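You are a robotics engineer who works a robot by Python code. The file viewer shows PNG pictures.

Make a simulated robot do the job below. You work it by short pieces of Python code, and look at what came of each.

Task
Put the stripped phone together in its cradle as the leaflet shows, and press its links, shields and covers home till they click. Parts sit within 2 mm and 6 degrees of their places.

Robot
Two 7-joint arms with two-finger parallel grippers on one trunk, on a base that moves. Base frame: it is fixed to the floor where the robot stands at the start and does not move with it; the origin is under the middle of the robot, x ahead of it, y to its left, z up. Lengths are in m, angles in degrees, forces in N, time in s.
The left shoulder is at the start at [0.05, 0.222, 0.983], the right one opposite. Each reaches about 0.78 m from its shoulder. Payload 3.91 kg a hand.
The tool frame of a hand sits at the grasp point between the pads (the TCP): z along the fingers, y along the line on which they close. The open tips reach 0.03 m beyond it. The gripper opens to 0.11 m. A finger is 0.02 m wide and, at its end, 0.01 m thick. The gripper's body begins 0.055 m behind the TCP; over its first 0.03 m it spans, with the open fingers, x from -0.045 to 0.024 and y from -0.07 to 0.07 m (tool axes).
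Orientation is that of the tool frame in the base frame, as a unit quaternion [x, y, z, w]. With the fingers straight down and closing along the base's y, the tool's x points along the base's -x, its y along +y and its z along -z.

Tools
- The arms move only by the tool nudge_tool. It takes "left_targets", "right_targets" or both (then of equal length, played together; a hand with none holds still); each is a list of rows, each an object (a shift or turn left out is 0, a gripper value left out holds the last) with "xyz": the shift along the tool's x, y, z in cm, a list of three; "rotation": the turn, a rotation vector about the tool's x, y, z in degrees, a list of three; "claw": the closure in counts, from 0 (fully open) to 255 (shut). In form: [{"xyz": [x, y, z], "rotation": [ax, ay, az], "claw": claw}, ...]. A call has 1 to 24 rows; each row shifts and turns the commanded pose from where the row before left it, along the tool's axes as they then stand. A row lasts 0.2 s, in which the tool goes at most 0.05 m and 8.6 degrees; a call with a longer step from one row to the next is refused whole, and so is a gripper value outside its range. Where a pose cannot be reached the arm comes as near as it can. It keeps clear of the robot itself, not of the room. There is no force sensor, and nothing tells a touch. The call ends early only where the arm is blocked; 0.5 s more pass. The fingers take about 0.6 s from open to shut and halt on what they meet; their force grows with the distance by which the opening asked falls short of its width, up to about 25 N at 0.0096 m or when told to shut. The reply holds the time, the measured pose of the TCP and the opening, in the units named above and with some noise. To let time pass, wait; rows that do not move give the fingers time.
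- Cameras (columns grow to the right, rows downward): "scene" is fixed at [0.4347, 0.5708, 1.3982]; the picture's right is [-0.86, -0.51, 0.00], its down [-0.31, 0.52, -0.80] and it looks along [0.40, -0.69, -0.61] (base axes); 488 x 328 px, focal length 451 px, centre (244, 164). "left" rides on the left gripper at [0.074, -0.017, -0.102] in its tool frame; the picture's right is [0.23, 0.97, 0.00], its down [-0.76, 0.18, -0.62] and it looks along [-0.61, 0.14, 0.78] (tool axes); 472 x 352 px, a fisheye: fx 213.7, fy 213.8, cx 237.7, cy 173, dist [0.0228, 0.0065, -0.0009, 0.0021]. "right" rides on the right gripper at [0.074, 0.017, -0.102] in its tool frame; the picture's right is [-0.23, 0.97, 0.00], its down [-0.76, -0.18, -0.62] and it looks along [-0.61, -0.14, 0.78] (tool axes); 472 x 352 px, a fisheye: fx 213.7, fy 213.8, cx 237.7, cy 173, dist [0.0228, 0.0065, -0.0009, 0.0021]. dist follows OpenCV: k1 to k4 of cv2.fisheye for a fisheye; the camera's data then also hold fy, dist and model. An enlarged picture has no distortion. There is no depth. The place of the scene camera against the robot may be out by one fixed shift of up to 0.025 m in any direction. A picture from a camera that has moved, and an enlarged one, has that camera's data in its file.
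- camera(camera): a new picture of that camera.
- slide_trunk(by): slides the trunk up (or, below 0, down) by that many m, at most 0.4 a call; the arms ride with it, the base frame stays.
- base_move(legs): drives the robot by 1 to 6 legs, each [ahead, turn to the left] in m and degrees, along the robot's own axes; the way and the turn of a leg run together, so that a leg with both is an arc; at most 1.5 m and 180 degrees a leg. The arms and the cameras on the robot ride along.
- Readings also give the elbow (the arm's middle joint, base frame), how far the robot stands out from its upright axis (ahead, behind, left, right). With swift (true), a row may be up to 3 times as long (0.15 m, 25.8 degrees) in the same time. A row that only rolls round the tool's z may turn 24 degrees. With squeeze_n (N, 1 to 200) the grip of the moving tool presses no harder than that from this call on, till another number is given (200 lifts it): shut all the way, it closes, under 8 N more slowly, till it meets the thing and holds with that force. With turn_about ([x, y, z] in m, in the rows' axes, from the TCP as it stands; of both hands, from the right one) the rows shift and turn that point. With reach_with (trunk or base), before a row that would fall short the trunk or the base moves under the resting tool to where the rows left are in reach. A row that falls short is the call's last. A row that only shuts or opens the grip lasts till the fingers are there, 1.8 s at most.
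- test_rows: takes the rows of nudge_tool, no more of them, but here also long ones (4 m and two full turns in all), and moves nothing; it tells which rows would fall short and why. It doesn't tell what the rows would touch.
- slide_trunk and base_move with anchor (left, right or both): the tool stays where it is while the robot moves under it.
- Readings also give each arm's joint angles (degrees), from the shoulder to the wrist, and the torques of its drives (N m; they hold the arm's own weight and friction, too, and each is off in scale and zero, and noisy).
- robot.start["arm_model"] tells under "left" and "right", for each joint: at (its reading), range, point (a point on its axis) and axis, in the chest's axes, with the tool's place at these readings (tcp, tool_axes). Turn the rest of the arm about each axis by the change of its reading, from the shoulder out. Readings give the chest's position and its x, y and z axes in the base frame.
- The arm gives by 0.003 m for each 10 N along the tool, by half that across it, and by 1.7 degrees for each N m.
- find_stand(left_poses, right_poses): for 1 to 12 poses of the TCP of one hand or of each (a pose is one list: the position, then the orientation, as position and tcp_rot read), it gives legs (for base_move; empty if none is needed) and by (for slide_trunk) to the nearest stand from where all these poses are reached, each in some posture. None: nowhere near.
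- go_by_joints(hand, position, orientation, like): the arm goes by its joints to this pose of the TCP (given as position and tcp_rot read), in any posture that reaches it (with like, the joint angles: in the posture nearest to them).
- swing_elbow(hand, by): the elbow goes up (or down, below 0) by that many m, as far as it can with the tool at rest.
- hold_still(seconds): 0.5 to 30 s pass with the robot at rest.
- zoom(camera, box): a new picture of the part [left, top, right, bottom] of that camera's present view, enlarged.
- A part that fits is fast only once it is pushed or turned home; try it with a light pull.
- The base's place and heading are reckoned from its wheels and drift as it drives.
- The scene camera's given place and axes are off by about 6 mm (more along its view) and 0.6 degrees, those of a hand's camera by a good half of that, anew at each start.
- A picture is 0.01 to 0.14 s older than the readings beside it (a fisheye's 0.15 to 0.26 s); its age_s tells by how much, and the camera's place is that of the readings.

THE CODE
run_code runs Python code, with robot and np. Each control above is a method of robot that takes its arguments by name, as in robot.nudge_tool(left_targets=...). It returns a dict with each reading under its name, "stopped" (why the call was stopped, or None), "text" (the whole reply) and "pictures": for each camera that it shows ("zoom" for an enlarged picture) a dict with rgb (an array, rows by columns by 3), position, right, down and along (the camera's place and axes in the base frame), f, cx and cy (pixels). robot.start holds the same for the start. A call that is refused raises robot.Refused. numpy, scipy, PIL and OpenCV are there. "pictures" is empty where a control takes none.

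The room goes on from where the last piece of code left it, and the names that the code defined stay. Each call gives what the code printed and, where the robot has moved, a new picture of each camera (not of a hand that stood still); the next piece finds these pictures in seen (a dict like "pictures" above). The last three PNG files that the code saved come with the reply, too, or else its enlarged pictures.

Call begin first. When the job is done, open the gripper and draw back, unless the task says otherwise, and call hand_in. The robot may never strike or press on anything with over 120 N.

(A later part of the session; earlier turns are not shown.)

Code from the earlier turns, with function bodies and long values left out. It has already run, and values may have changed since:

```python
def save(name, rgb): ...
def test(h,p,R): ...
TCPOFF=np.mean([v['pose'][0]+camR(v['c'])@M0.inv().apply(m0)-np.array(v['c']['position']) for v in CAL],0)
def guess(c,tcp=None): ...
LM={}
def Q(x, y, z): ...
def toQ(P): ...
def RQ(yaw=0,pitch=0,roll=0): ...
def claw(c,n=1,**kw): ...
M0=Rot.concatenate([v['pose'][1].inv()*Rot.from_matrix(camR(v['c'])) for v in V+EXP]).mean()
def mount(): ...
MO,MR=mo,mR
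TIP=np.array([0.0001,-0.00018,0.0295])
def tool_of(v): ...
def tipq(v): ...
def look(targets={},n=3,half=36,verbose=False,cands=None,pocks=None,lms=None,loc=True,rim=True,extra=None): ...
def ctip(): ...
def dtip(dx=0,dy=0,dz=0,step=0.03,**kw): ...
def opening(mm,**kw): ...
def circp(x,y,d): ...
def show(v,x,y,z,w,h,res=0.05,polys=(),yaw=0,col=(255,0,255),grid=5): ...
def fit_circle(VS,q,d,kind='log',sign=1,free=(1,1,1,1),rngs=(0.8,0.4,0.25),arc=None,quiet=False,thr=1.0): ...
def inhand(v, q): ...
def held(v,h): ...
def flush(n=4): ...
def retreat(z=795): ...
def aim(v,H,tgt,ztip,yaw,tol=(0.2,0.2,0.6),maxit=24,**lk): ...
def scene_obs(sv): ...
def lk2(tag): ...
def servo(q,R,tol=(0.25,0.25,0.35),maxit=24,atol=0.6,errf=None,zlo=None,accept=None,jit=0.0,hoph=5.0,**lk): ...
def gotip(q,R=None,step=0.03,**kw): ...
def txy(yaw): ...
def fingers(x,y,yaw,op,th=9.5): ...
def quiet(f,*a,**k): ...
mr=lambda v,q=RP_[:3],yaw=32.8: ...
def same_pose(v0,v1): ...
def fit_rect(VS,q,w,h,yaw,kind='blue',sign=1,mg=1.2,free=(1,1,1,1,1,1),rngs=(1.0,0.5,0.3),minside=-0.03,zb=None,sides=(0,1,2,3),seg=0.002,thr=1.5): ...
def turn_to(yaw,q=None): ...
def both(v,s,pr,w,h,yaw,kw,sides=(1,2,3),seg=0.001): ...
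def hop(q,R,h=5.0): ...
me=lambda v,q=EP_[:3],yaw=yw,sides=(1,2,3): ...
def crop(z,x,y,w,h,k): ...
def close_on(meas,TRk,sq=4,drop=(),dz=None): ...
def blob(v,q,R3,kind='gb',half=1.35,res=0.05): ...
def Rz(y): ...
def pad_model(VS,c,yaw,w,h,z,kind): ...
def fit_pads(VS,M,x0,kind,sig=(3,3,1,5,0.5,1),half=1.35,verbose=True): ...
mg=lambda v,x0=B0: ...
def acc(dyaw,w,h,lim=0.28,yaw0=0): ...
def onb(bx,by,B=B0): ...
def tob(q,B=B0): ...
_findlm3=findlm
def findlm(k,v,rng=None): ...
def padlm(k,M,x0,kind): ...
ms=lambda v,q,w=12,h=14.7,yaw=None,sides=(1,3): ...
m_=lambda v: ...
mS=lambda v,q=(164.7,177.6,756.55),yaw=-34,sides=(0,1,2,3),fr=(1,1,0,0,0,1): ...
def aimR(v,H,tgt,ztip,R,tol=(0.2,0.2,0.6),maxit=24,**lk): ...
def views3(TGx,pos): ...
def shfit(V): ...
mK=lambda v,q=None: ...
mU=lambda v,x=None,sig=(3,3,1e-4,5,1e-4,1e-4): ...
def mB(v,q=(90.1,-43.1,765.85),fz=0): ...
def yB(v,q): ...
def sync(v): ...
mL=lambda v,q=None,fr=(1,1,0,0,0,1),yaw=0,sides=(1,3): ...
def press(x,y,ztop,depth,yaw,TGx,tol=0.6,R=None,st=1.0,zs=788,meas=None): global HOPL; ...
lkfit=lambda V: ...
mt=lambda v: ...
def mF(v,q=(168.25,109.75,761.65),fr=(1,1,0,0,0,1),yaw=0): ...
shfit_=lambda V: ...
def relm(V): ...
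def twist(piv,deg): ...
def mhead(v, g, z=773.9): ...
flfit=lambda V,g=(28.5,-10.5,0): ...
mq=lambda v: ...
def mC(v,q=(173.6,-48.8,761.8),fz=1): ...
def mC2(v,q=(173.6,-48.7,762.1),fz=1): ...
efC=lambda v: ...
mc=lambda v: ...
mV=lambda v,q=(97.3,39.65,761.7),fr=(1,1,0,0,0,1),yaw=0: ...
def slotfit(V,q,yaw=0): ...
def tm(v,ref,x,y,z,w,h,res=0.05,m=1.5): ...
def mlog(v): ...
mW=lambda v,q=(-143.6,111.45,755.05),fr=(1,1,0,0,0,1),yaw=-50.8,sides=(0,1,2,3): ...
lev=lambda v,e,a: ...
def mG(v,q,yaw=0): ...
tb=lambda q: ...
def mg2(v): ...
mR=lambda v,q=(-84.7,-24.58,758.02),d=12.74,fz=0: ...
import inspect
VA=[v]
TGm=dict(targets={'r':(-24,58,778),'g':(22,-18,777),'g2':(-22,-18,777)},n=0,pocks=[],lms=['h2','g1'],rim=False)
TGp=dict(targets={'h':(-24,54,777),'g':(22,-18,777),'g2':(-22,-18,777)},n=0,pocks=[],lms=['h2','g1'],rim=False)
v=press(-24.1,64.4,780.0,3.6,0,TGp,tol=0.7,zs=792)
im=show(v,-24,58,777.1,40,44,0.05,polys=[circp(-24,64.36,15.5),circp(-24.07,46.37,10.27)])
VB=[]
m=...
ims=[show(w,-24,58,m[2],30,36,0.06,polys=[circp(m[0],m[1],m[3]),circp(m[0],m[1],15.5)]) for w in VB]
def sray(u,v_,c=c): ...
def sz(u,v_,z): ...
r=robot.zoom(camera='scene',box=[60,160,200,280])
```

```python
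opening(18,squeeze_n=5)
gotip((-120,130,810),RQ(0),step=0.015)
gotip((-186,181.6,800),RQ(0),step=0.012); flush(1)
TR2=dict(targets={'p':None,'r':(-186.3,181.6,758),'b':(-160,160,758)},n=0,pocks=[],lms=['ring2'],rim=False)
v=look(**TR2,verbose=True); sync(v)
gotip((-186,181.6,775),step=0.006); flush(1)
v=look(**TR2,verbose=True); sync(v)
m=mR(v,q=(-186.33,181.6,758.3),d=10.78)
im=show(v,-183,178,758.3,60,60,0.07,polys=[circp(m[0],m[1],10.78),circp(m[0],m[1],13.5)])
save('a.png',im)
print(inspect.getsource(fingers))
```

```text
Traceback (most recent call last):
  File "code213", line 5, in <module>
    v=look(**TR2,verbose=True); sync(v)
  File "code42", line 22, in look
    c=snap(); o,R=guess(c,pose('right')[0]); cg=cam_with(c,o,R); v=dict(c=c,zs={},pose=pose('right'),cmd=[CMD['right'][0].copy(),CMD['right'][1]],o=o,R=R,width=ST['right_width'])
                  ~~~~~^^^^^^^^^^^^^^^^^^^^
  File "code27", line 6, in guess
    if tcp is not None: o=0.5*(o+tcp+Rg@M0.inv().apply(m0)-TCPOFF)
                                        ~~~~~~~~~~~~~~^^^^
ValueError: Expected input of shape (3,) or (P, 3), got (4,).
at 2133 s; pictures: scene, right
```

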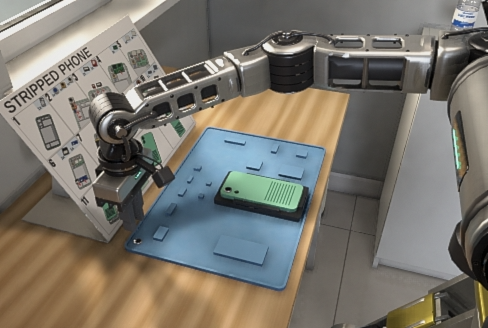

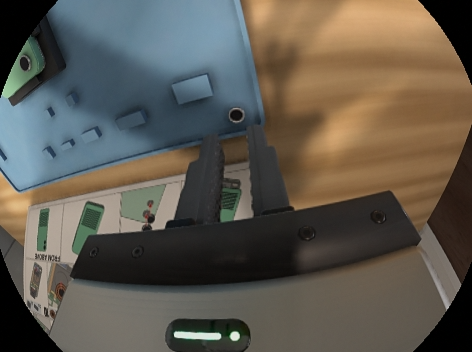

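```python
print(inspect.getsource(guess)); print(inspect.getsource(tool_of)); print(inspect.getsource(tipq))
import types
users=[k for k,f in globals().items() if isinstance(f,types.FunctionType) and 'm0' in f.__code__.co_names]
print(users)
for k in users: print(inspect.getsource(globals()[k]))
print(M0.as_matrix(), TCPOFF)
w=VB[-1]; print(w.keys())
import linecache
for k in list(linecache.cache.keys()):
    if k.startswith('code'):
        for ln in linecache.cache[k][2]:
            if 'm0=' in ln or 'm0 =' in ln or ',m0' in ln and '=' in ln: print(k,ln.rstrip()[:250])
```

```text
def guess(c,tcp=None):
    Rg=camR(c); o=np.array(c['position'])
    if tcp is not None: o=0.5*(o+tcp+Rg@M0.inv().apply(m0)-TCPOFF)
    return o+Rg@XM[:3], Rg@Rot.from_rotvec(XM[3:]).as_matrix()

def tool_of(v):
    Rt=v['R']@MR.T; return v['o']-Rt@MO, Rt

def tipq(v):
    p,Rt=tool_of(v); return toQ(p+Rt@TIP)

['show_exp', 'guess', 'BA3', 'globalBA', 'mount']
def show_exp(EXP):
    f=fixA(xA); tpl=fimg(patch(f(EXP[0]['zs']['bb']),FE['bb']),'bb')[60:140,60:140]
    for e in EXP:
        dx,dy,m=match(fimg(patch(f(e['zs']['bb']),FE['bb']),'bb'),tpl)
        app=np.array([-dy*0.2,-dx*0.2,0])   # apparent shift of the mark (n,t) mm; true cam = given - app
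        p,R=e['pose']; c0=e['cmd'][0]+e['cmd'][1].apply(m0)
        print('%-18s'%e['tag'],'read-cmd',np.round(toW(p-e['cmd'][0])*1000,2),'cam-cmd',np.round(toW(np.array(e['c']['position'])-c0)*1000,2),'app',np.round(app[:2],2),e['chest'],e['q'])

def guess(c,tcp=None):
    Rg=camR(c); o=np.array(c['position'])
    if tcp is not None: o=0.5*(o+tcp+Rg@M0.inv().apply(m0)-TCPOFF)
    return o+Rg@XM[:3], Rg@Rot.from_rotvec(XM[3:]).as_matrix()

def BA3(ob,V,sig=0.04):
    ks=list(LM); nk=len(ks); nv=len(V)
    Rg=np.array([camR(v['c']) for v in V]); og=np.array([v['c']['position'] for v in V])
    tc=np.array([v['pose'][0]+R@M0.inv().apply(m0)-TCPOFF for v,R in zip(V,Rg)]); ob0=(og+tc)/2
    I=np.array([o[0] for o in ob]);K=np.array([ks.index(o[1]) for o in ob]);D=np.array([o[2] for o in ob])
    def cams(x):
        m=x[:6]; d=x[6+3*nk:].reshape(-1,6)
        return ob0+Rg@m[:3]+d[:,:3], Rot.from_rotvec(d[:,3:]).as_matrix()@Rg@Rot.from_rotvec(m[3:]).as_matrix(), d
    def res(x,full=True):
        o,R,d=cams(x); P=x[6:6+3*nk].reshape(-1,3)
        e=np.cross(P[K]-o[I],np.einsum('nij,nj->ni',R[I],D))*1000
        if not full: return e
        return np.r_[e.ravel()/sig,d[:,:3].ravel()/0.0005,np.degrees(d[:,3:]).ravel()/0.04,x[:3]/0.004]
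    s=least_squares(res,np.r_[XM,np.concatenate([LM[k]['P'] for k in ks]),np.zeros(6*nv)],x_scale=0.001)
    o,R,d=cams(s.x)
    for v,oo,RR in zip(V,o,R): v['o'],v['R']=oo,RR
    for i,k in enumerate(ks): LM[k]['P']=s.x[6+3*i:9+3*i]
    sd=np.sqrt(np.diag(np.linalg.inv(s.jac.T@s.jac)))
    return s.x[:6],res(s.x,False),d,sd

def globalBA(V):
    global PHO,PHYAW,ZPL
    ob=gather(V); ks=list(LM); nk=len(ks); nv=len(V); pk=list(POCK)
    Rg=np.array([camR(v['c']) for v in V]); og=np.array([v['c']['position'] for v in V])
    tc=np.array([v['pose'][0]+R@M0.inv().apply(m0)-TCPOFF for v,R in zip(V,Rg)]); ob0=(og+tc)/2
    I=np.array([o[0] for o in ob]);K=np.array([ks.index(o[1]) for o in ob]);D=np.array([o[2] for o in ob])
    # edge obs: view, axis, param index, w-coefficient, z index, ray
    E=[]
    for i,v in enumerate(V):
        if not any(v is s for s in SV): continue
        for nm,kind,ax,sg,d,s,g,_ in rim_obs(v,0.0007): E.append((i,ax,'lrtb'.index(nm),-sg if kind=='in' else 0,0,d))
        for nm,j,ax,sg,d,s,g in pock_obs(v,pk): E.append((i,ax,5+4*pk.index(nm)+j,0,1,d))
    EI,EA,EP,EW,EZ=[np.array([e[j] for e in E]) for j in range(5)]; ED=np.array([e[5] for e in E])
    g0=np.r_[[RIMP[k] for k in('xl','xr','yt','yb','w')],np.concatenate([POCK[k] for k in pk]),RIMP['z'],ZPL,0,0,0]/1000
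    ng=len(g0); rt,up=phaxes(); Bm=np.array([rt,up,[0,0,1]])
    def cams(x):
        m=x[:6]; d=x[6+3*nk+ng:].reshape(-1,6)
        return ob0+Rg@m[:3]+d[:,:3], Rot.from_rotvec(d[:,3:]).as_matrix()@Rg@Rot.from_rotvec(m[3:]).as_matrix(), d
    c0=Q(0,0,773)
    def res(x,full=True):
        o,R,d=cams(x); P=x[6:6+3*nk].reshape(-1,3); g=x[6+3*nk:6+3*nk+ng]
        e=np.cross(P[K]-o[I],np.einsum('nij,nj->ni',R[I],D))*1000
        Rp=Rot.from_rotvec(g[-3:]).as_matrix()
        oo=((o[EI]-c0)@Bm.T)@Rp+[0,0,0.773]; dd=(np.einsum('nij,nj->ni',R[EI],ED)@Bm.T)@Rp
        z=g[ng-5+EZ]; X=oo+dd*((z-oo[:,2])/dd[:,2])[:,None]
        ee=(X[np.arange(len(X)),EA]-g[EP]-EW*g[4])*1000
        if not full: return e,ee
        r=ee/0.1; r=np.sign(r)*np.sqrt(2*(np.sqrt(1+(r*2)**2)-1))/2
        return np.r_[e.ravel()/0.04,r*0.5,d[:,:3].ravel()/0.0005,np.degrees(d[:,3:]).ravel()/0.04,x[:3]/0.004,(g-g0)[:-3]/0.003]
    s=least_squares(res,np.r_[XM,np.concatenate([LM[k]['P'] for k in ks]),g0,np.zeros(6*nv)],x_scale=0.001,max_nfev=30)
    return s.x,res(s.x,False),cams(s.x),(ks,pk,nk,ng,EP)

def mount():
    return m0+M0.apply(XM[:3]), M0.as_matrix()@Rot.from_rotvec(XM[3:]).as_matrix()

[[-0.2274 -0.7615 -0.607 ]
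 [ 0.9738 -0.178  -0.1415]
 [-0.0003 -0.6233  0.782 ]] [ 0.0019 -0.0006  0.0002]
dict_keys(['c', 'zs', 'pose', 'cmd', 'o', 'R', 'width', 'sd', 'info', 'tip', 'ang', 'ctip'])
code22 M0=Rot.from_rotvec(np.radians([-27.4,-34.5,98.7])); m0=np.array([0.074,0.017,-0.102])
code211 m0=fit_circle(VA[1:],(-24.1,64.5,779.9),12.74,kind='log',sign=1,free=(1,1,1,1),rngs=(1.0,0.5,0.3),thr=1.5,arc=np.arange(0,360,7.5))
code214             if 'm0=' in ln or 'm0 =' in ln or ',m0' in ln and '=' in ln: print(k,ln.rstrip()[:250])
at 2133 s; pictures: none, as the robot has not moved
```

```python
m0=np.array([0.074,0.017,-0.102]); print(mount()[0],MO)
v=look(**TR2,verbose=True); sync(v)
gotip((-186,181.6,775),step=0.006); flush(1)
v=look(**TR2,verbose=True); sync(v)
mm_=mR(v,q=(-186.33,181.6,758.3),d=10.78)
im=show(v,-183,178,758.3,60,60,0.07,polys=[circp(mm_[0],mm_[1],10.78),circp(mm_[0],mm_[1],13.5)])
save('a.png',im)
```

```text
[ 0.071   0.0175 -0.0957] [ 0.071   0.0175 -0.0957]
shift [-1.42  0.42 -0.62] edges  lm {'ring2': 0.01}
tip [-185.43  182.48  801.1 ] ang [-0.12 -0.45 -0.29] off [0.57 0.88 1.1 ] sd [0.08 0.24 0.55] w 18.1
shift [-1.02 -0.12 -0.54] edges  lm {'ring2': 0.01}
tip [-185.59  180.69  773.87] ang [-0.18 -0.45 -0.21] off [ 0.41 -0.91 -1.13] sd [0.08 0.28 0.53] w 18.1
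x -186.35 y 181.61 z 758.30 d 10.78 sd [0.02 0.02 0.   0.  ] 48 med 0.010
at 2136 s; pictures: scene, right, a.png
```

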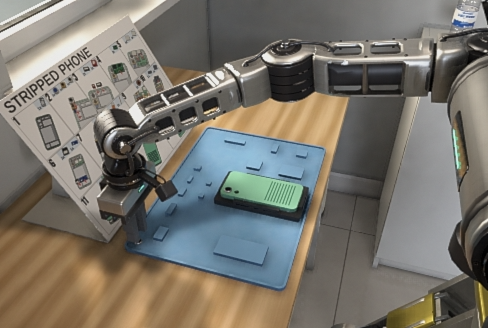

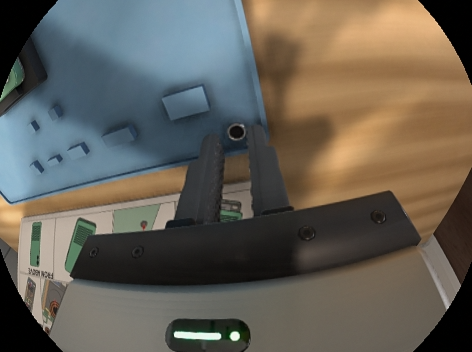

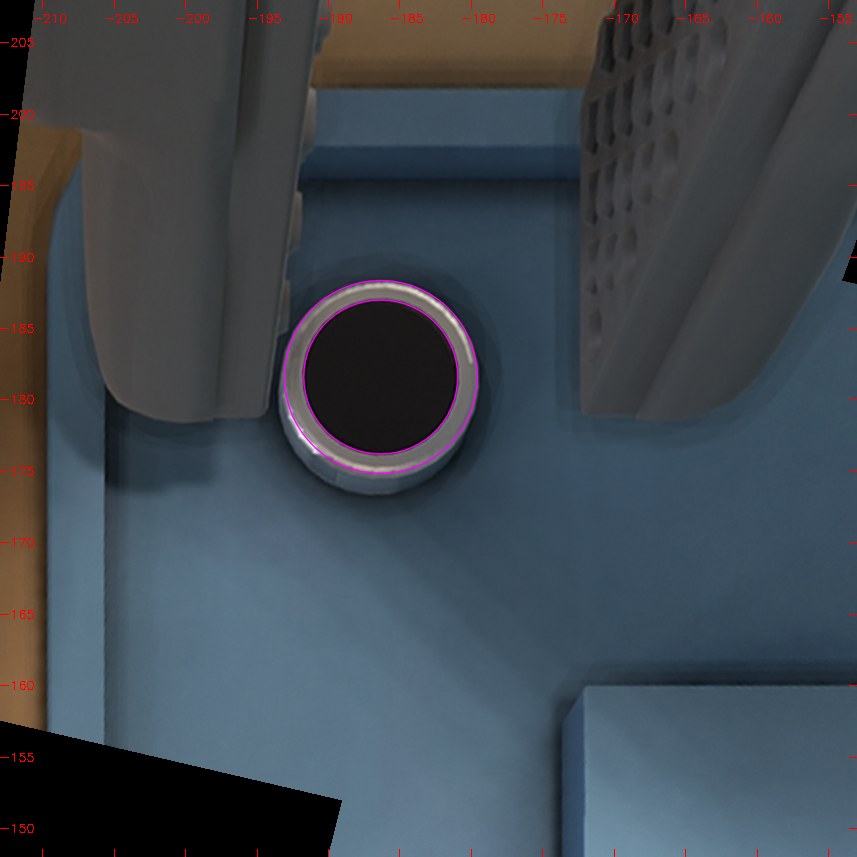

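```python
opening(17.0,squeeze_n=5)
TR2=dict(targets={'p':None,'b':(-165,155,758)},n=0,pocks=[],lms=['ring2'],rim=False)
gotip((-186.0,181.6,764),step=0.003); HOPL=0.8
v=servo((-186.0,181.6,762.5),RQ(0),tol=(0.35,0.45,0.8),atol=0.8,maxit=12,hoph=3,**TR2)
for i in range(4):
    w=look(**TR2); mR(w,q=(-186.33,181.6,758.3),d=10.8,fz=1)
im=show(v,-186,178,758.3,50,40,0.06,polys=[circp(-186.33,181.6,10.78)]+fingers(v['tip'][0],v['tip'][1],0,v['width']*1000,10))
save('a.png',im)
```

```text
tip [-186.9   182.78  764.16] ang [-0.2  -0.51 -0.12] off [-0.9   1.18  0.16] sd [0.09 0.29 0.52] w 21.8
tip [-185.48  180.84  763.03] ang [-0.25  0.02 -0.46] off [-0.38  0.42  0.69] sd [0.09 0.29 0.52] w 16.3
tip [-185.78  181.81  761.94] ang [-0.29 -0.01 -0.4 ] off [-0.38  0.45  0.59] sd [0.09 0.29 0.52] w 16.3
  ok after 2 e [ 0.22  0.21 -0.56] a [0.39 0.1  0.29]
tip [-185.7   181.86  761.93] ang [-0.29 -0.01 -0.41] off [-0.29  0.51  0.58] sd [0.09 0.29 0.52] w 16.3
x -186.29 y 181.77 z 758.01 d 10.80 sd [0.06 0.21 0.39 0.  ] 48 med 0.004
tip [-185.71  181.85  761.92] ang [-0.29 -0.01 -0.41] off [-0.31  0.49  0.56] sd [0.09 0.29 0.52] w 16.3
x -186.29 y 181.77 z 758.01 d 10.80 sd [0.06 0.21 0.39 0.  ] 48 med 0.006
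tip [-185.74  181.84  761.91] ang [-0.29 -0.01 -0.4 ] off [-0.33  0.48  0.56] sd [0.09 0.29 0.52] w 16.3
x -186.28 y 181.79 z 757.98 d 10.80 sd [0.06 0.21 0.39 0.  ] 48 med 0.006
tip [-185.77  181.83  761.93] ang [-0.29 -0.01 -0.4 ] off [-0.37  0.47  0.58] sd [0.09 0.29 0.52] w 16.3
x -186.30 y 181.77 z 758.02 d 10.80 sd [0.06 0.21 0.39 0.  ] 48 med 0.007
at 2145 s; pictures: scene, right, a.png
```

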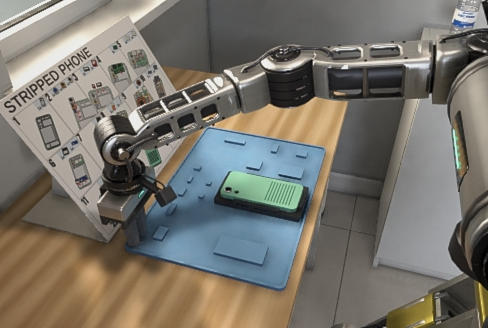

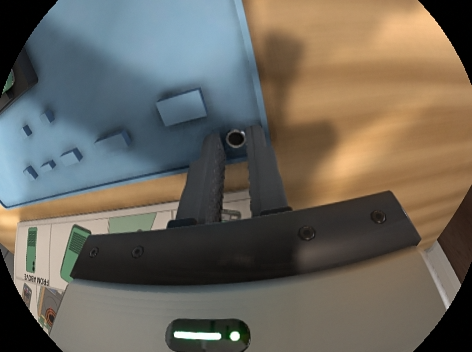

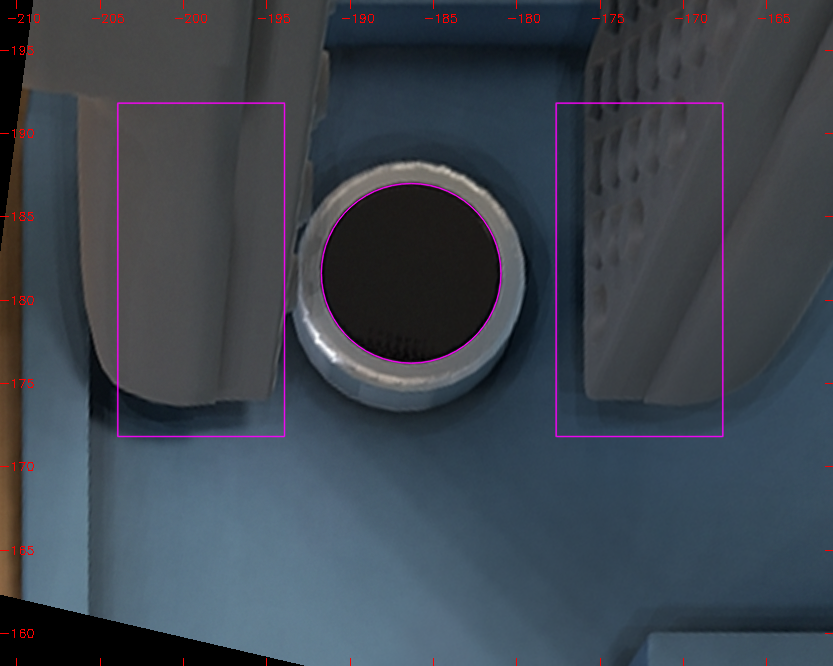

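```python
opening(17.6,squeeze_n=5); flush(6)
v=look(**TR2)
LM['ring2']['P']=Q(-186.29,181.77,758.0); LM['ring2']['circ']=(10.8,'log',1)
v=servo((-186.1,181.75,761.2),RQ(0),tol=(0.35,0.45,0.8),atol=0.8,maxit=12,hoph=3,**TR2)
mR(v,q=(-186.29,181.77,758.0),d=10.8,fz=1)
dtip(dz=-2,step=0.002); flush(1); v=look(**TR2); mR(v,q=(-186.29,181.77,758.0),d=10.8,fz=1)
im=show(v,-186,178,758.0,50,40,0.06,polys=[circp(-186.29,181.77,10.8)]+fingers(v['tip'][0],v['tip'][1],0,v['width']*1000,10))
save('a.png',im)
```

```text
tip [-185.76  181.84  761.91] ang [-0.29 -0.01 -0.4 ] off [-0.35  0.48  0.56] sd [0.09 0.29 0.52] w 18.1
tip [-185.74  181.85  761.91] ang [-0.29 -0.01 -0.4 ] off [-0.34  0.49  0.56] sd [0.09 0.29 0.52] w 18.1
m2 a 344 tip [-186.57  181.67  761.47] ang [-0.3   0.13  0.08] off [-0.81  0.41  0.83] sd [0.09 0.29 0.52] w 18.1
m2 a  84 tip [-185.82  181.63  761.21] ang [0.24 0.07 0.18] off [-0.3   0.33  0.7 ] sd [0.08 0.29 0.52] w 18.1
  ok after 2 e [ 0.28 -0.12  0.01] a [-0.16 -0.11 -0.24]
x -186.31 y 181.62 z 758.28 d 10.80 sd [0.05 0.21 0.38 0.  ] 48 med 0.006
tip [-185.96  181.37  759.54] ang [0.31 0.17 0.19] off [-0.44  0.07  1.03] sd [0.08 0.29 0.52] w 18.1
x -186.37 y 181.42 z 758.64 d 10.80 sd [0.05 0.21 0.38 0.  ] 48 med 0.007
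at 2155 s; pictures: scene, right, a.png
```

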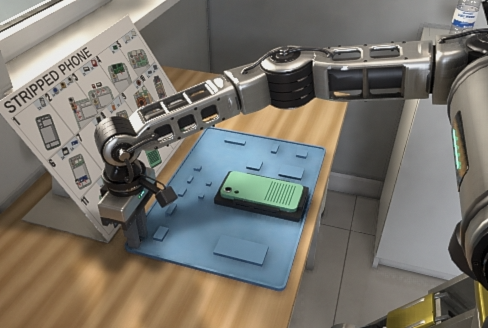

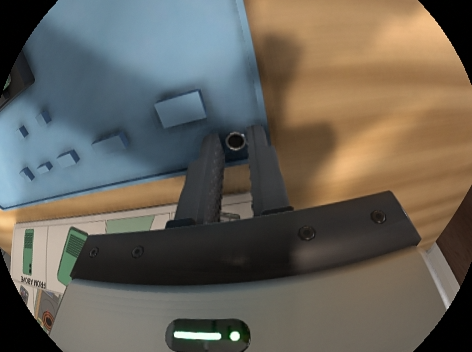

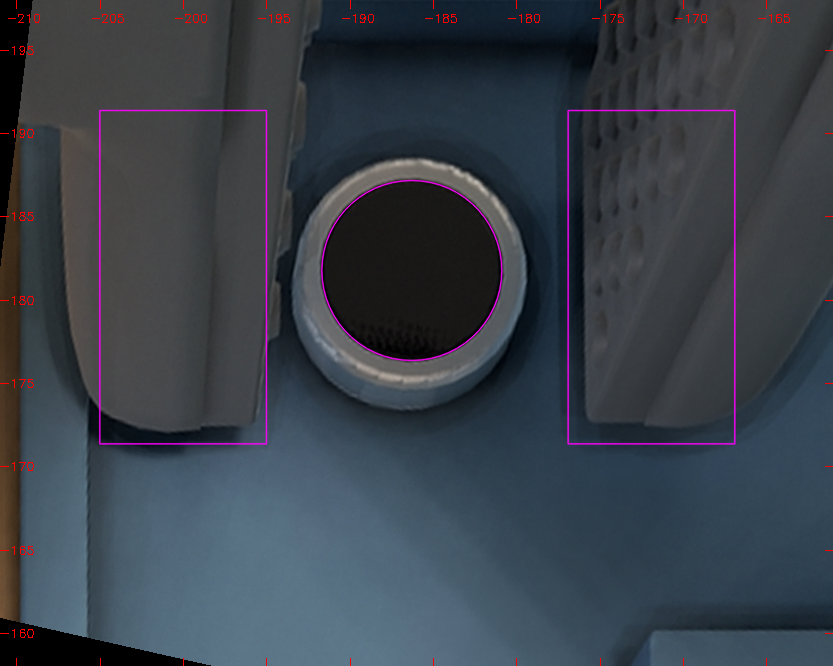

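```python
for i in range(3):
    dtip(dz=-1,step=0.002); flush(1); v=look(**TR2); q_=mR(v,q=(-186.29,181.77,758.0),d=10.8,fz=1); print('   rel',np.round(v['tip']-q_[:3],2), 'read z',v['pose'][0][2])
im=show(v,-186,178,758.0,50,40,0.06,polys=[circp(-186.29,181.77,10.8)]+fingers(v['tip'][0],v['tip'][1],0,v['width']*1000,10))
save('a.png',im)
```

```text
tip [-185.9   181.9   757.64] ang [0.31 0.12 0.07] off [-0.38  0.6   0.14] sd [0.08 0.3  0.52] w 18.1
x -186.25 y 181.88 z 757.81 d 10.80 sd [0.06 0.21 0.38 0.  ] 48 med 0.005
   rel [ 0.35  0.02 -0.17] read z 0.7877
tip [-186.06  181.38  757.45] ang [0.3  0.05 0.15] off [-0.53  0.09  0.95] sd [0.08 0.3  0.52] w 18.1
x -186.36 y 181.40 z 758.65 d 10.80 sd [0.06 0.21 0.37 0.  ] 48 med 0.005
   rel [ 0.31 -0.01 -1.2 ] read z 0.7863
tip [-185.99  181.89  755.53] ang [0.21 0.09 0.18] off [-0.47  0.59  0.02] sd [0.08 0.3  0.52] w 18.1
x -186.25 y 181.96 z 757.68 d 10.80 sd [0.06 0.21 0.37 0.  ] 48 med 0.004
   rel [ 0.25 -0.07 -2.15] read z 0.7851
at 2159 s; pictures: scene, right, a.png
```

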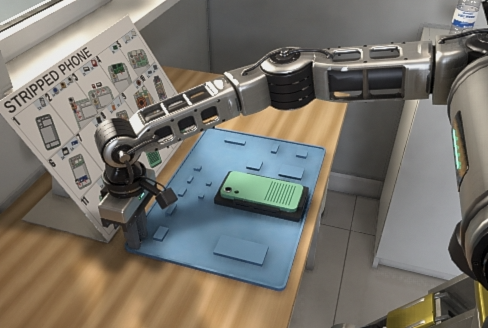

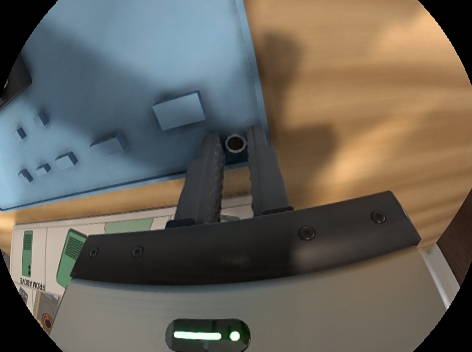

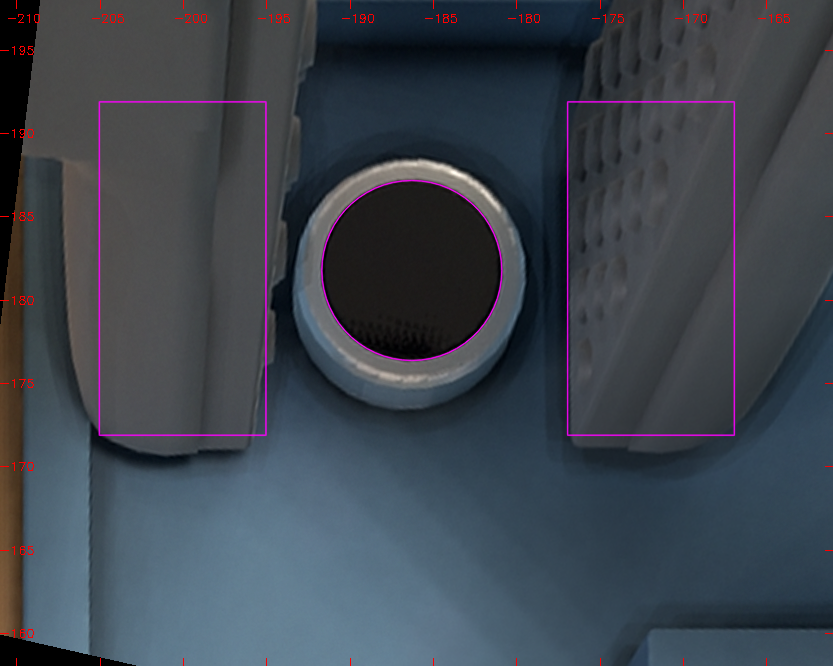

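```python
vpre=v; hpre=inhand(v,q_[:3]); print('before',(hpre-TIP)*1000)
r=claw(255,squeeze_n=2); print(r['right_width']); flush(2)
v=look(targets={'p':None,'b':(-165,155,758)},n=0,loc=False)
q_=mR(v,q=tuple(held(v,hpre)),d=10.8,fz=1); H=inhand(v,q_[:3]); print('H',(H-TIP)*1000)
im=show(v,q_[0],q_[1],q_[2],30,30,0.04,polys=[circp(q_[0],q_[1],10.8),circp(q_[0],q_[1],13.5)])
save('a.png',im)
```

```text
before [-0.0683  0.2593 -2.1516]
0.0136
tip [-185.86  182.38  755.83] ang [0.21 0.08 0.18] off [-0.34  1.08  0.32] sd 0 w 13.6
x -186.00 y 183.14 z 758.34 d 10.80 sd [0.06 0.24 0.4  0.  ] 46 med 0.033
H [-0.7581  0.1456 -2.5212]
at 2161 s; pictures: scene, right, a.png
```

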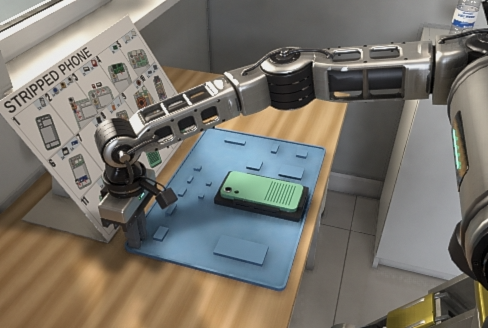

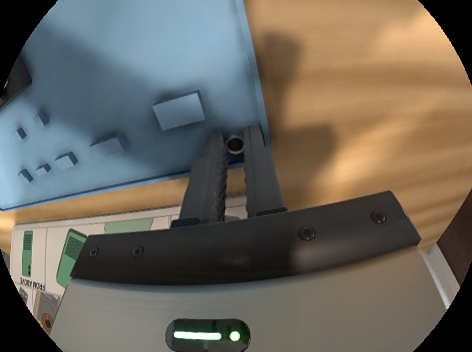

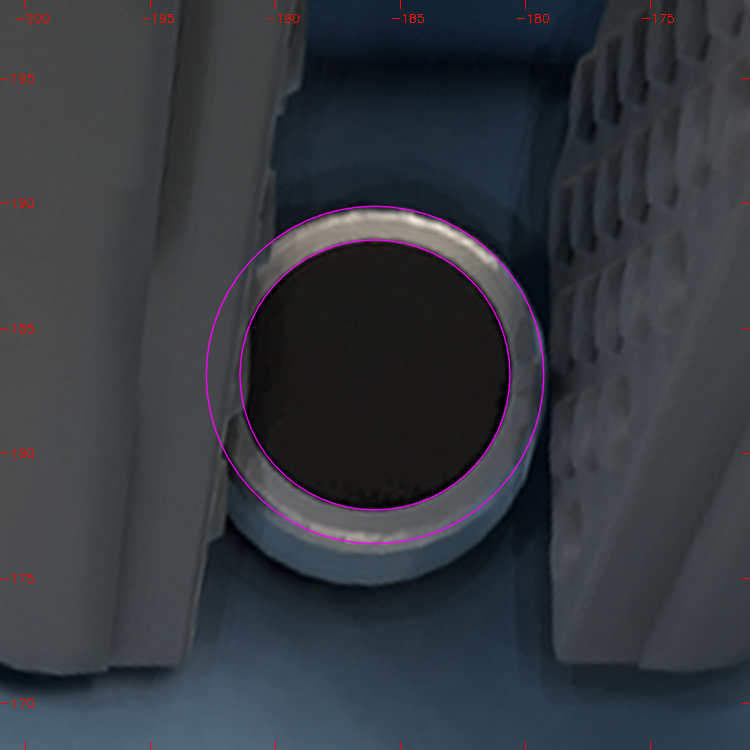

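```python
ARC=np.r_[np.arange(0,140,7.5),np.arange(215,360,7.5)]
mR2=lambda v,q,fz=0: fit_circle([v],q,10.8,kind='log',sign=1,free=(1,1,fz,0),rngs=(1.0,0.5,0.3),thr=1.5,arc=ARC)
q_=mR2(v,tuple(q_[:3]),1); H=inhand(v,q_[:3]); print('H',(H-TIP)*1000)
LM.pop('ring2',None)
dtip(dz=6,step=0.003); gotip((*ctip()[:2],800),step=0.01)
gotip((-110,110,803),RQ(0),step=0.015)
gotip((-24.0,45.7,800),RQ(0),step=0.015); flush(2)
TG2=dict(targets={'p':None,'h':(-24,52,777),'g':(22,-18,777),'g2':(-22,-18,777)},n=0,pocks=[],lms=['h2','g1'],rim=False)
v=look(**TG2,verbose=True); sync(v)
q_=mR2(v,tuple(held(v,H)),1); print('H',(inhand(v,q_[:3])-TIP)*1000)
im=show(v,-24,50,777.1,60,70,0.08,polys=[circp(-24,64.36,15.5),circp(-24.07,46.37,10.27)])
save('a.png',im)
```

```text
x -186.00 y 183.15 z 758.32 d 10.80 sd [0.08 0.27 0.46 0.  ] 39 med 0.035
H [-0.7735  0.1398 -2.5012]
shift [-0.12 -0.42  0.05] edges  lm {'h2': 0.01, 'g1': 0.05}
tip [-25.82  44.57 799.59] ang [-0.25 -0.38 -0.3 ] off [-1.82 -1.13 -0.41] sd [0.06 0.1  0.21] w 13.6
x -26.14 y 44.72 z 803.20 d 10.80 sd [0.09 0.29 0.49 0.  ] 38 med 0.055
H [-0.1762  0.3015 -3.6111]
at 2167 s; pictures: scene, right, a.png
```

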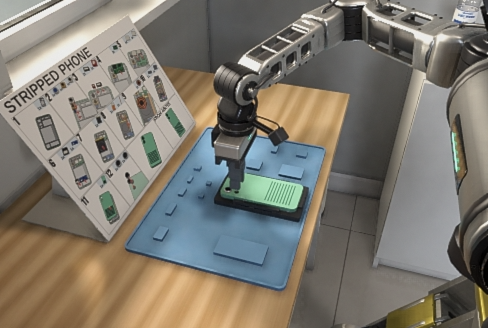

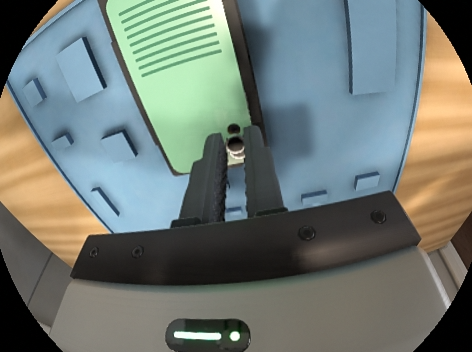

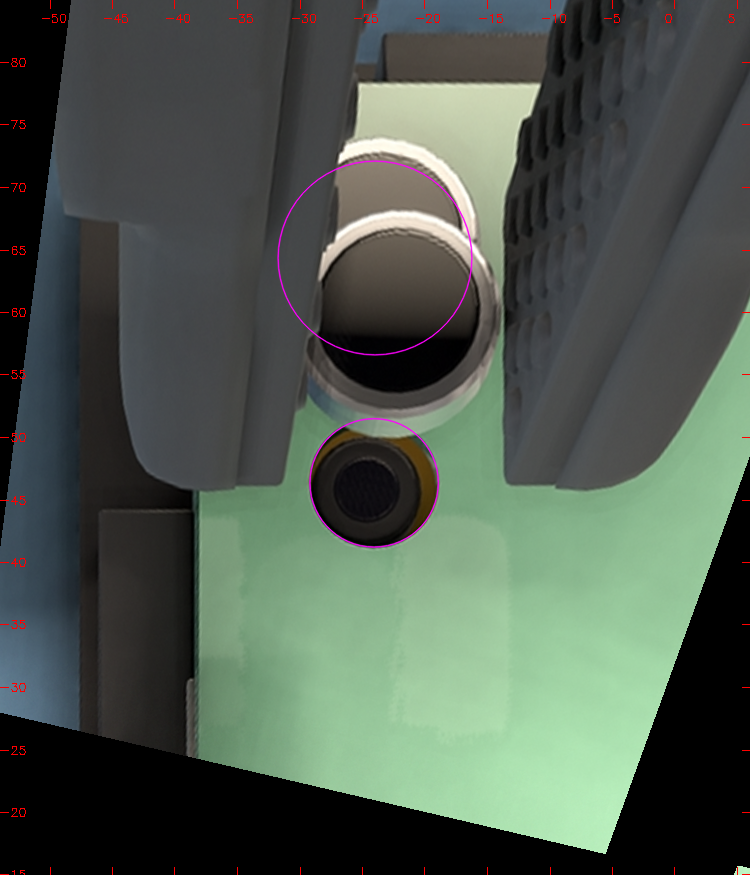

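```python
hq=held(v,H); q_=mR2(v,tuple(hq),0); print('fixed z',q_[:3]-hq)
im1=show(v,hq[0],hq[1],hq[2],24,24,0.04,polys=[circp(hq[0],hq[1],10.8),circp(hq[0],hq[1],13.5)])
gotip((-23.9,45.6,785),step=0.004); flush(1)
TG2=dict(targets={'p':None,'g':(22,-18,777),'g2':(-22,-18,777)},n=0,pocks=[],lms=['r1','g1'],rim=False)
v=look(**TG2,verbose=True)
im=show(v,-24,50,779.97,50,50,0.06,polys=[circp(-24,64.34,15.5),circp(-24,64.34,12.8)])
save('a.png',im1); save('b.png',im)
print(LM['g1'])
```

```text
x -25.93 y 45.37 z 802.10 d 10.80 sd [0.03 0.03 0.   0.  ] 39 med 0.048
fixed z [0.0379 0.0483 0.    ]
shift [ 0.57 -1.    0.49] edges  lm {'r1': 0.01, 'g1': 0.07}
tip [-23.59  45.42 784.54] ang [-0.25 -0.36 -0.36] off [ 0.31 -0.18 -0.46] sd [0.05 0.1  0.16] w 13.6
{'P': array([ 0.725 , -0.0477,  0.7771]), 'rect': (array([ -0.2853, -13.6208, 777.1   ,  60.    ,   2.4   ,  -0.2253]), {'kind': 'log', 'sign': 1, 'mg': 0.7, 'seg': 0.001, 'thr': 1.0})}
at 2169 s; pictures: scene, right, a.png, b.png
```

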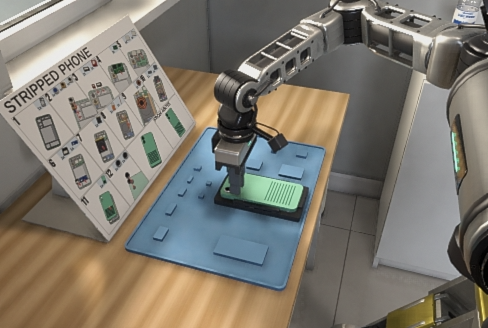

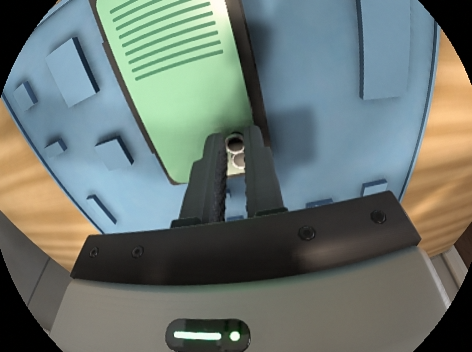

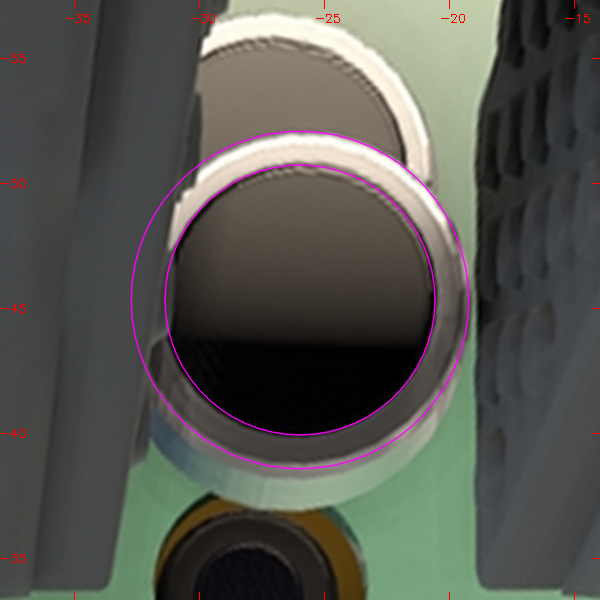

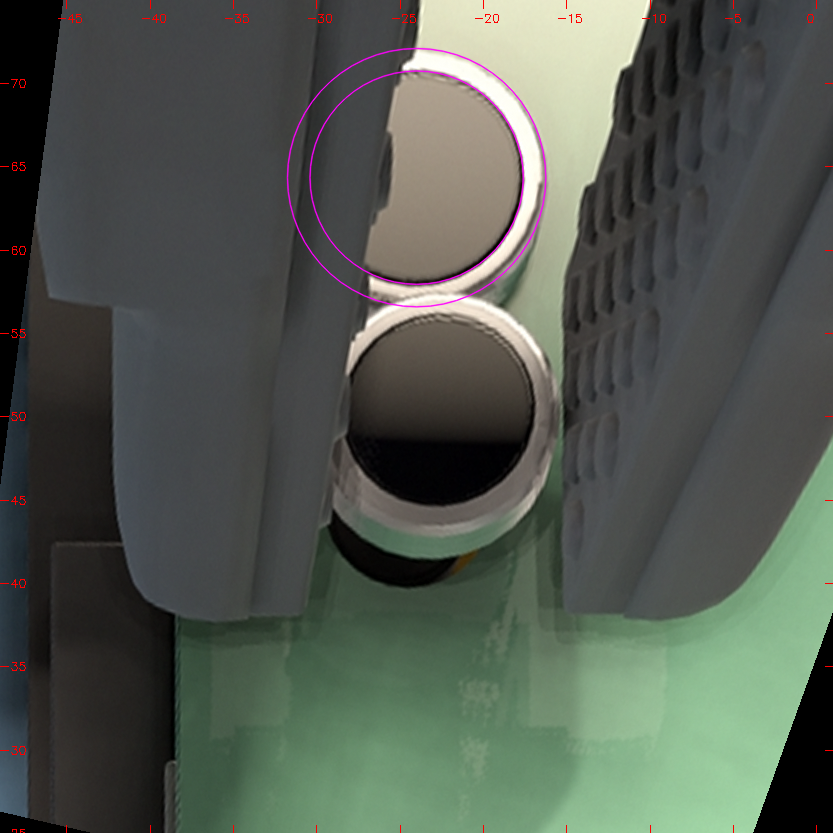

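```python
sync(v)
hq=held(v,H+np.array([0.00008,0,-0.00015])); q_=mR2(v,tuple(hq),0); H=inhand(v,q_[:3]); print('H',(H-TIP)*1000)
HOPL=0.8
v=aim(v,H,(-24.07,46.37),779.0,0,tol=(0.22,0.22,0.5),jit=0.3,atol=0.9,maxit=24,**TG2)
hq=held(v,H); q_=mR2(v,tuple(hq)); print(q_,hq, v['info'])
im=show(v,-24,52,777.1,40,44,0.05,polys=[circp(-24.07,46.37,13.5),circp(-24,64.34,15.5)])
save('a.png',im)
```

```text
x -23.74 y 46.15 z 787.20 d 10.80 sd [0.03 0.03 0.   0.  ] 39 med 0.038
H [-0.7398  0.132  -2.6549]
tip [-24.11  47.17 780.16] ang [-0.25 -0.22 -0.36] off [-0.19  1.53  0.66] sd [0.05 0.09 0.16] w 13.6
tip [-23.58  45.39 778.38] ang [-0.25 -0.06  0.1 ] off [0.16 1.28 0.03] sd [0.05 0.09 0.15] w 13.6
m0 a 108 tip [-24.13  45.5  779.2 ] ang [ 0.3  -0.74  0.35] off [-0.21  1.27  0.55] sd [0.05 0.1  0.16] w 13.6
  ok after 2 e [-0.18 -0.16  0.2 ] a [-0.51  0.64 -0.3 ]
x -24.26 y 46.21 z 781.87 d 10.80 sd [0.03 0.03 0.   0.  ] 39 med 0.050
[-24.2622  46.2073 781.8686  10.8   ] [-24.2544  46.2082 781.8686] shift [ 0.04  0.21 -0.72] edges  lm {'r1': 0.02, 'g1': 0.06}
at 2175 s; pictures: scene, right, a.png
```

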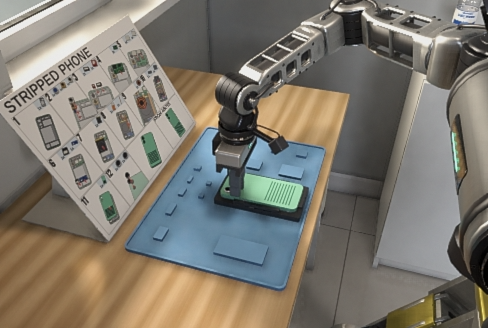

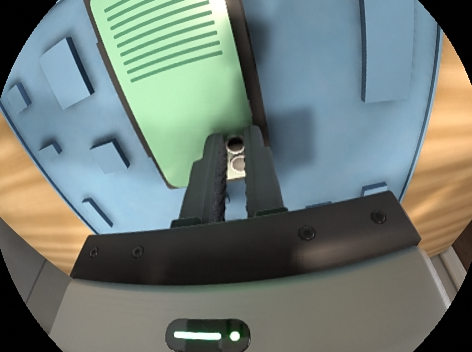

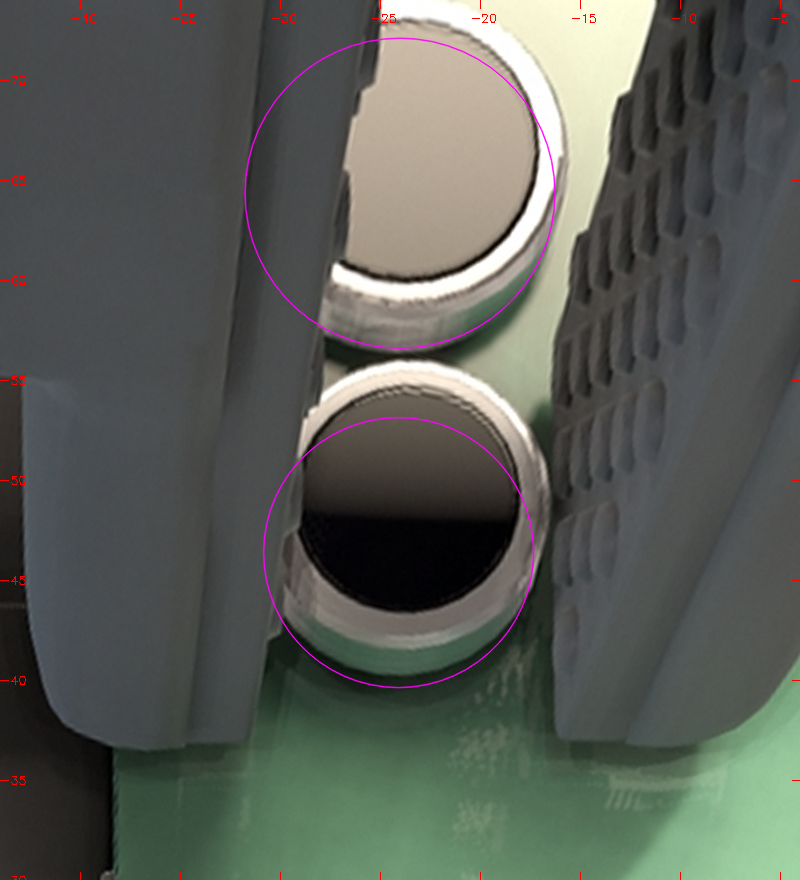

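```python
dtip(dz=-1.0,step=0.002); flush(1)
v=look(**TG2,verbose=True)
hq=held(v,H); q_=mR2(v,tuple(hq)); print(q_,hq)
im=show(v,-24,52,777.1,40,44,0.05,polys=[circp(-24.07,46.37,13.5),circp(-24,64.34,15.5)])
save('a.png',im)
```

```text
shift [-0.6  -0.23  0.12] edges  lm {'r1': 0.01, 'g1': 0.03}
tip [-24.2   46.   777.48] ang [ 0.32 -0.65  0.42] off [-0.27  1.76 -0.17] sd [0.05 0.1  0.15] w 13.6
x -24.28 y 46.75 z 780.14 d 10.80 sd [0.03 0.03 0.   0.  ] 39 med 0.042
[-24.2813  46.7485 780.1442  10.8001] [-24.3134  46.7077 780.1442]
at 2177 s; pictures: scene, a.png
```

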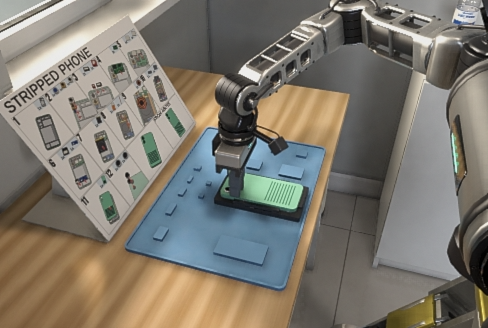

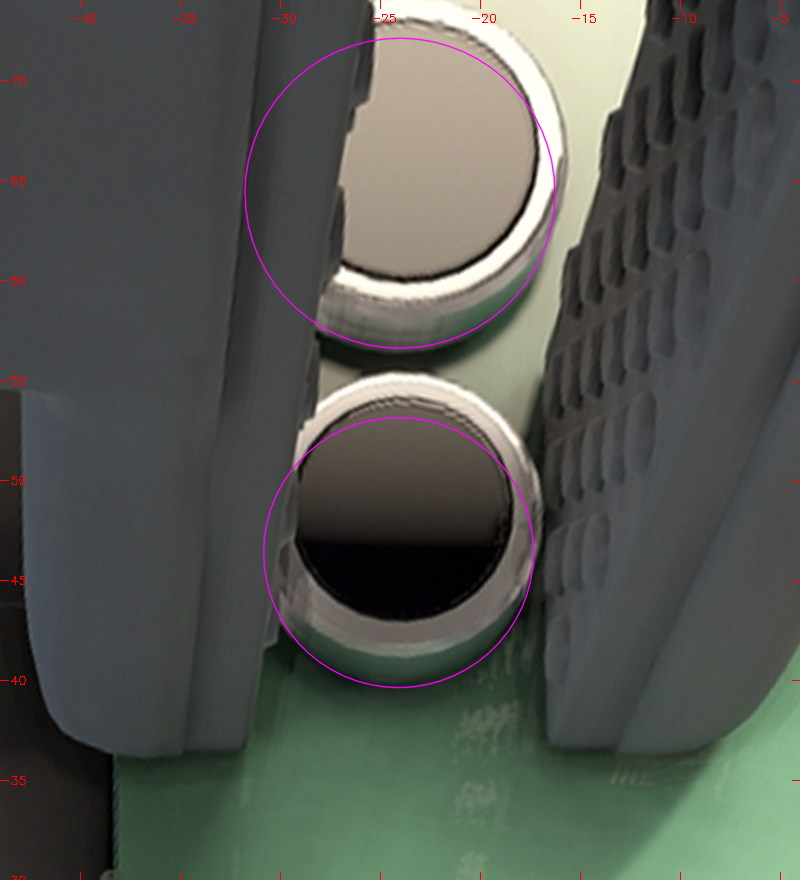

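```python
opening(17.6); flush(2)
v=look(**TG2,verbose=True); q_=mR2(v,(-24.1,46.4,780.0))
im=show(v,-24,52,777.1,40,44,0.05,polys=[circp(-24.07,46.37,13.5),circp(-24,64.34,15.5)])
save('a.png',im)
retreat(800)
TGm=dict(targets={'r':(-24,55,778),'g':(22,-18,777),'g2':(-22,-18,777)},n=0,pocks=[],lms=['r1','g1'],rim=False)
def rings(pos=((-24,110,800),(15,75,800),(-60,80,800))):
    VV=[]
    for (x,y,z) in pos:
        gotip((x,y,z),RQ(0),step=0.015); flush(1); w=look(**TGm,verbose=True); VV.append(w); mR(w,q=(-24.07,46.37,779.97),d=10.8)
    a=fit_circle(VV,(-24.07,46.37,779.97),10.8,kind='log',sign=1,free=(1,1,1,1),rngs=(1.0,0.5,0.3),thr=1.5,arc=np.arange(0,360,7.5))
    ims=[show(w,-24,55,779.97,30,38,0.06,polys=[circp(-24.07,46.37,13.5),circp(-24,64.34,15.5)]) for w in VV]
    save('b.png',np.hstack([np.asarray(i) for i in ims])); return VV,a
VC,ra=rings()
```

```text
shift [-0.61 -0.22  0.13] edges  lm {'r1': 0.01, 'g1': 0.03}
tip [-24.16  45.98 777.49] ang [ 0.31 -0.65  0.42] off [-0.23  1.74 -0.17] sd [0.05 0.1  0.15] w 17.5
x -24.21 y 46.70 z 780.00 d 10.80 sd [0.03 0.03 0.   0.  ] 39 med 0.036
shift [-0.82  0.63 -0.22] edges  lm {'r1': 0.01}
tip [-23.84 109.37 802.5 ] ang [-0.17 -0.77 -0.15] off [ 0.16 -0.63  2.5 ] sd [0.11 0.13 0.59] w 17.5
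x -24.21 y 46.65 z 779.97 d 10.80 sd [0.03 0.03 0.   0.  ] 48 med 0.051
shift [-0.06  0.15  0.01] edges  lm {'r1': 0.0}
tip [ 15.09  74.92 800.66] ang [-0.22 -0.74 -0.1 ] off [ 0.09 -0.08  0.66] sd [0.1  0.25 0.55] w 17.5
x -24.23 y 46.70 z 779.97 d 10.80 sd [0.02 0.03 0.   0.  ] 48 med 0.020
shift [ 0.24 -0.06  0.05] edges  lm {'r1': 0.0, 'g1': 0.01}
tip [-59.39  79.49 800.85] ang [-0.21 -0.67 -0.06] off [ 0.61 -0.51  0.85] sd [0.12 0.11 0.25] w 17.5
x -24.26 y 46.68 z 779.97 d 10.80 sd [0.02 0.03 0.   0.  ] 48 med 0.028
x -24.23 y 46.69 z 779.95 d 10.84 sd [0.02 0.02 0.06 0.02] 144 med 0.038
at 2186 s; pictures: scene, right, a.png, b.png
```

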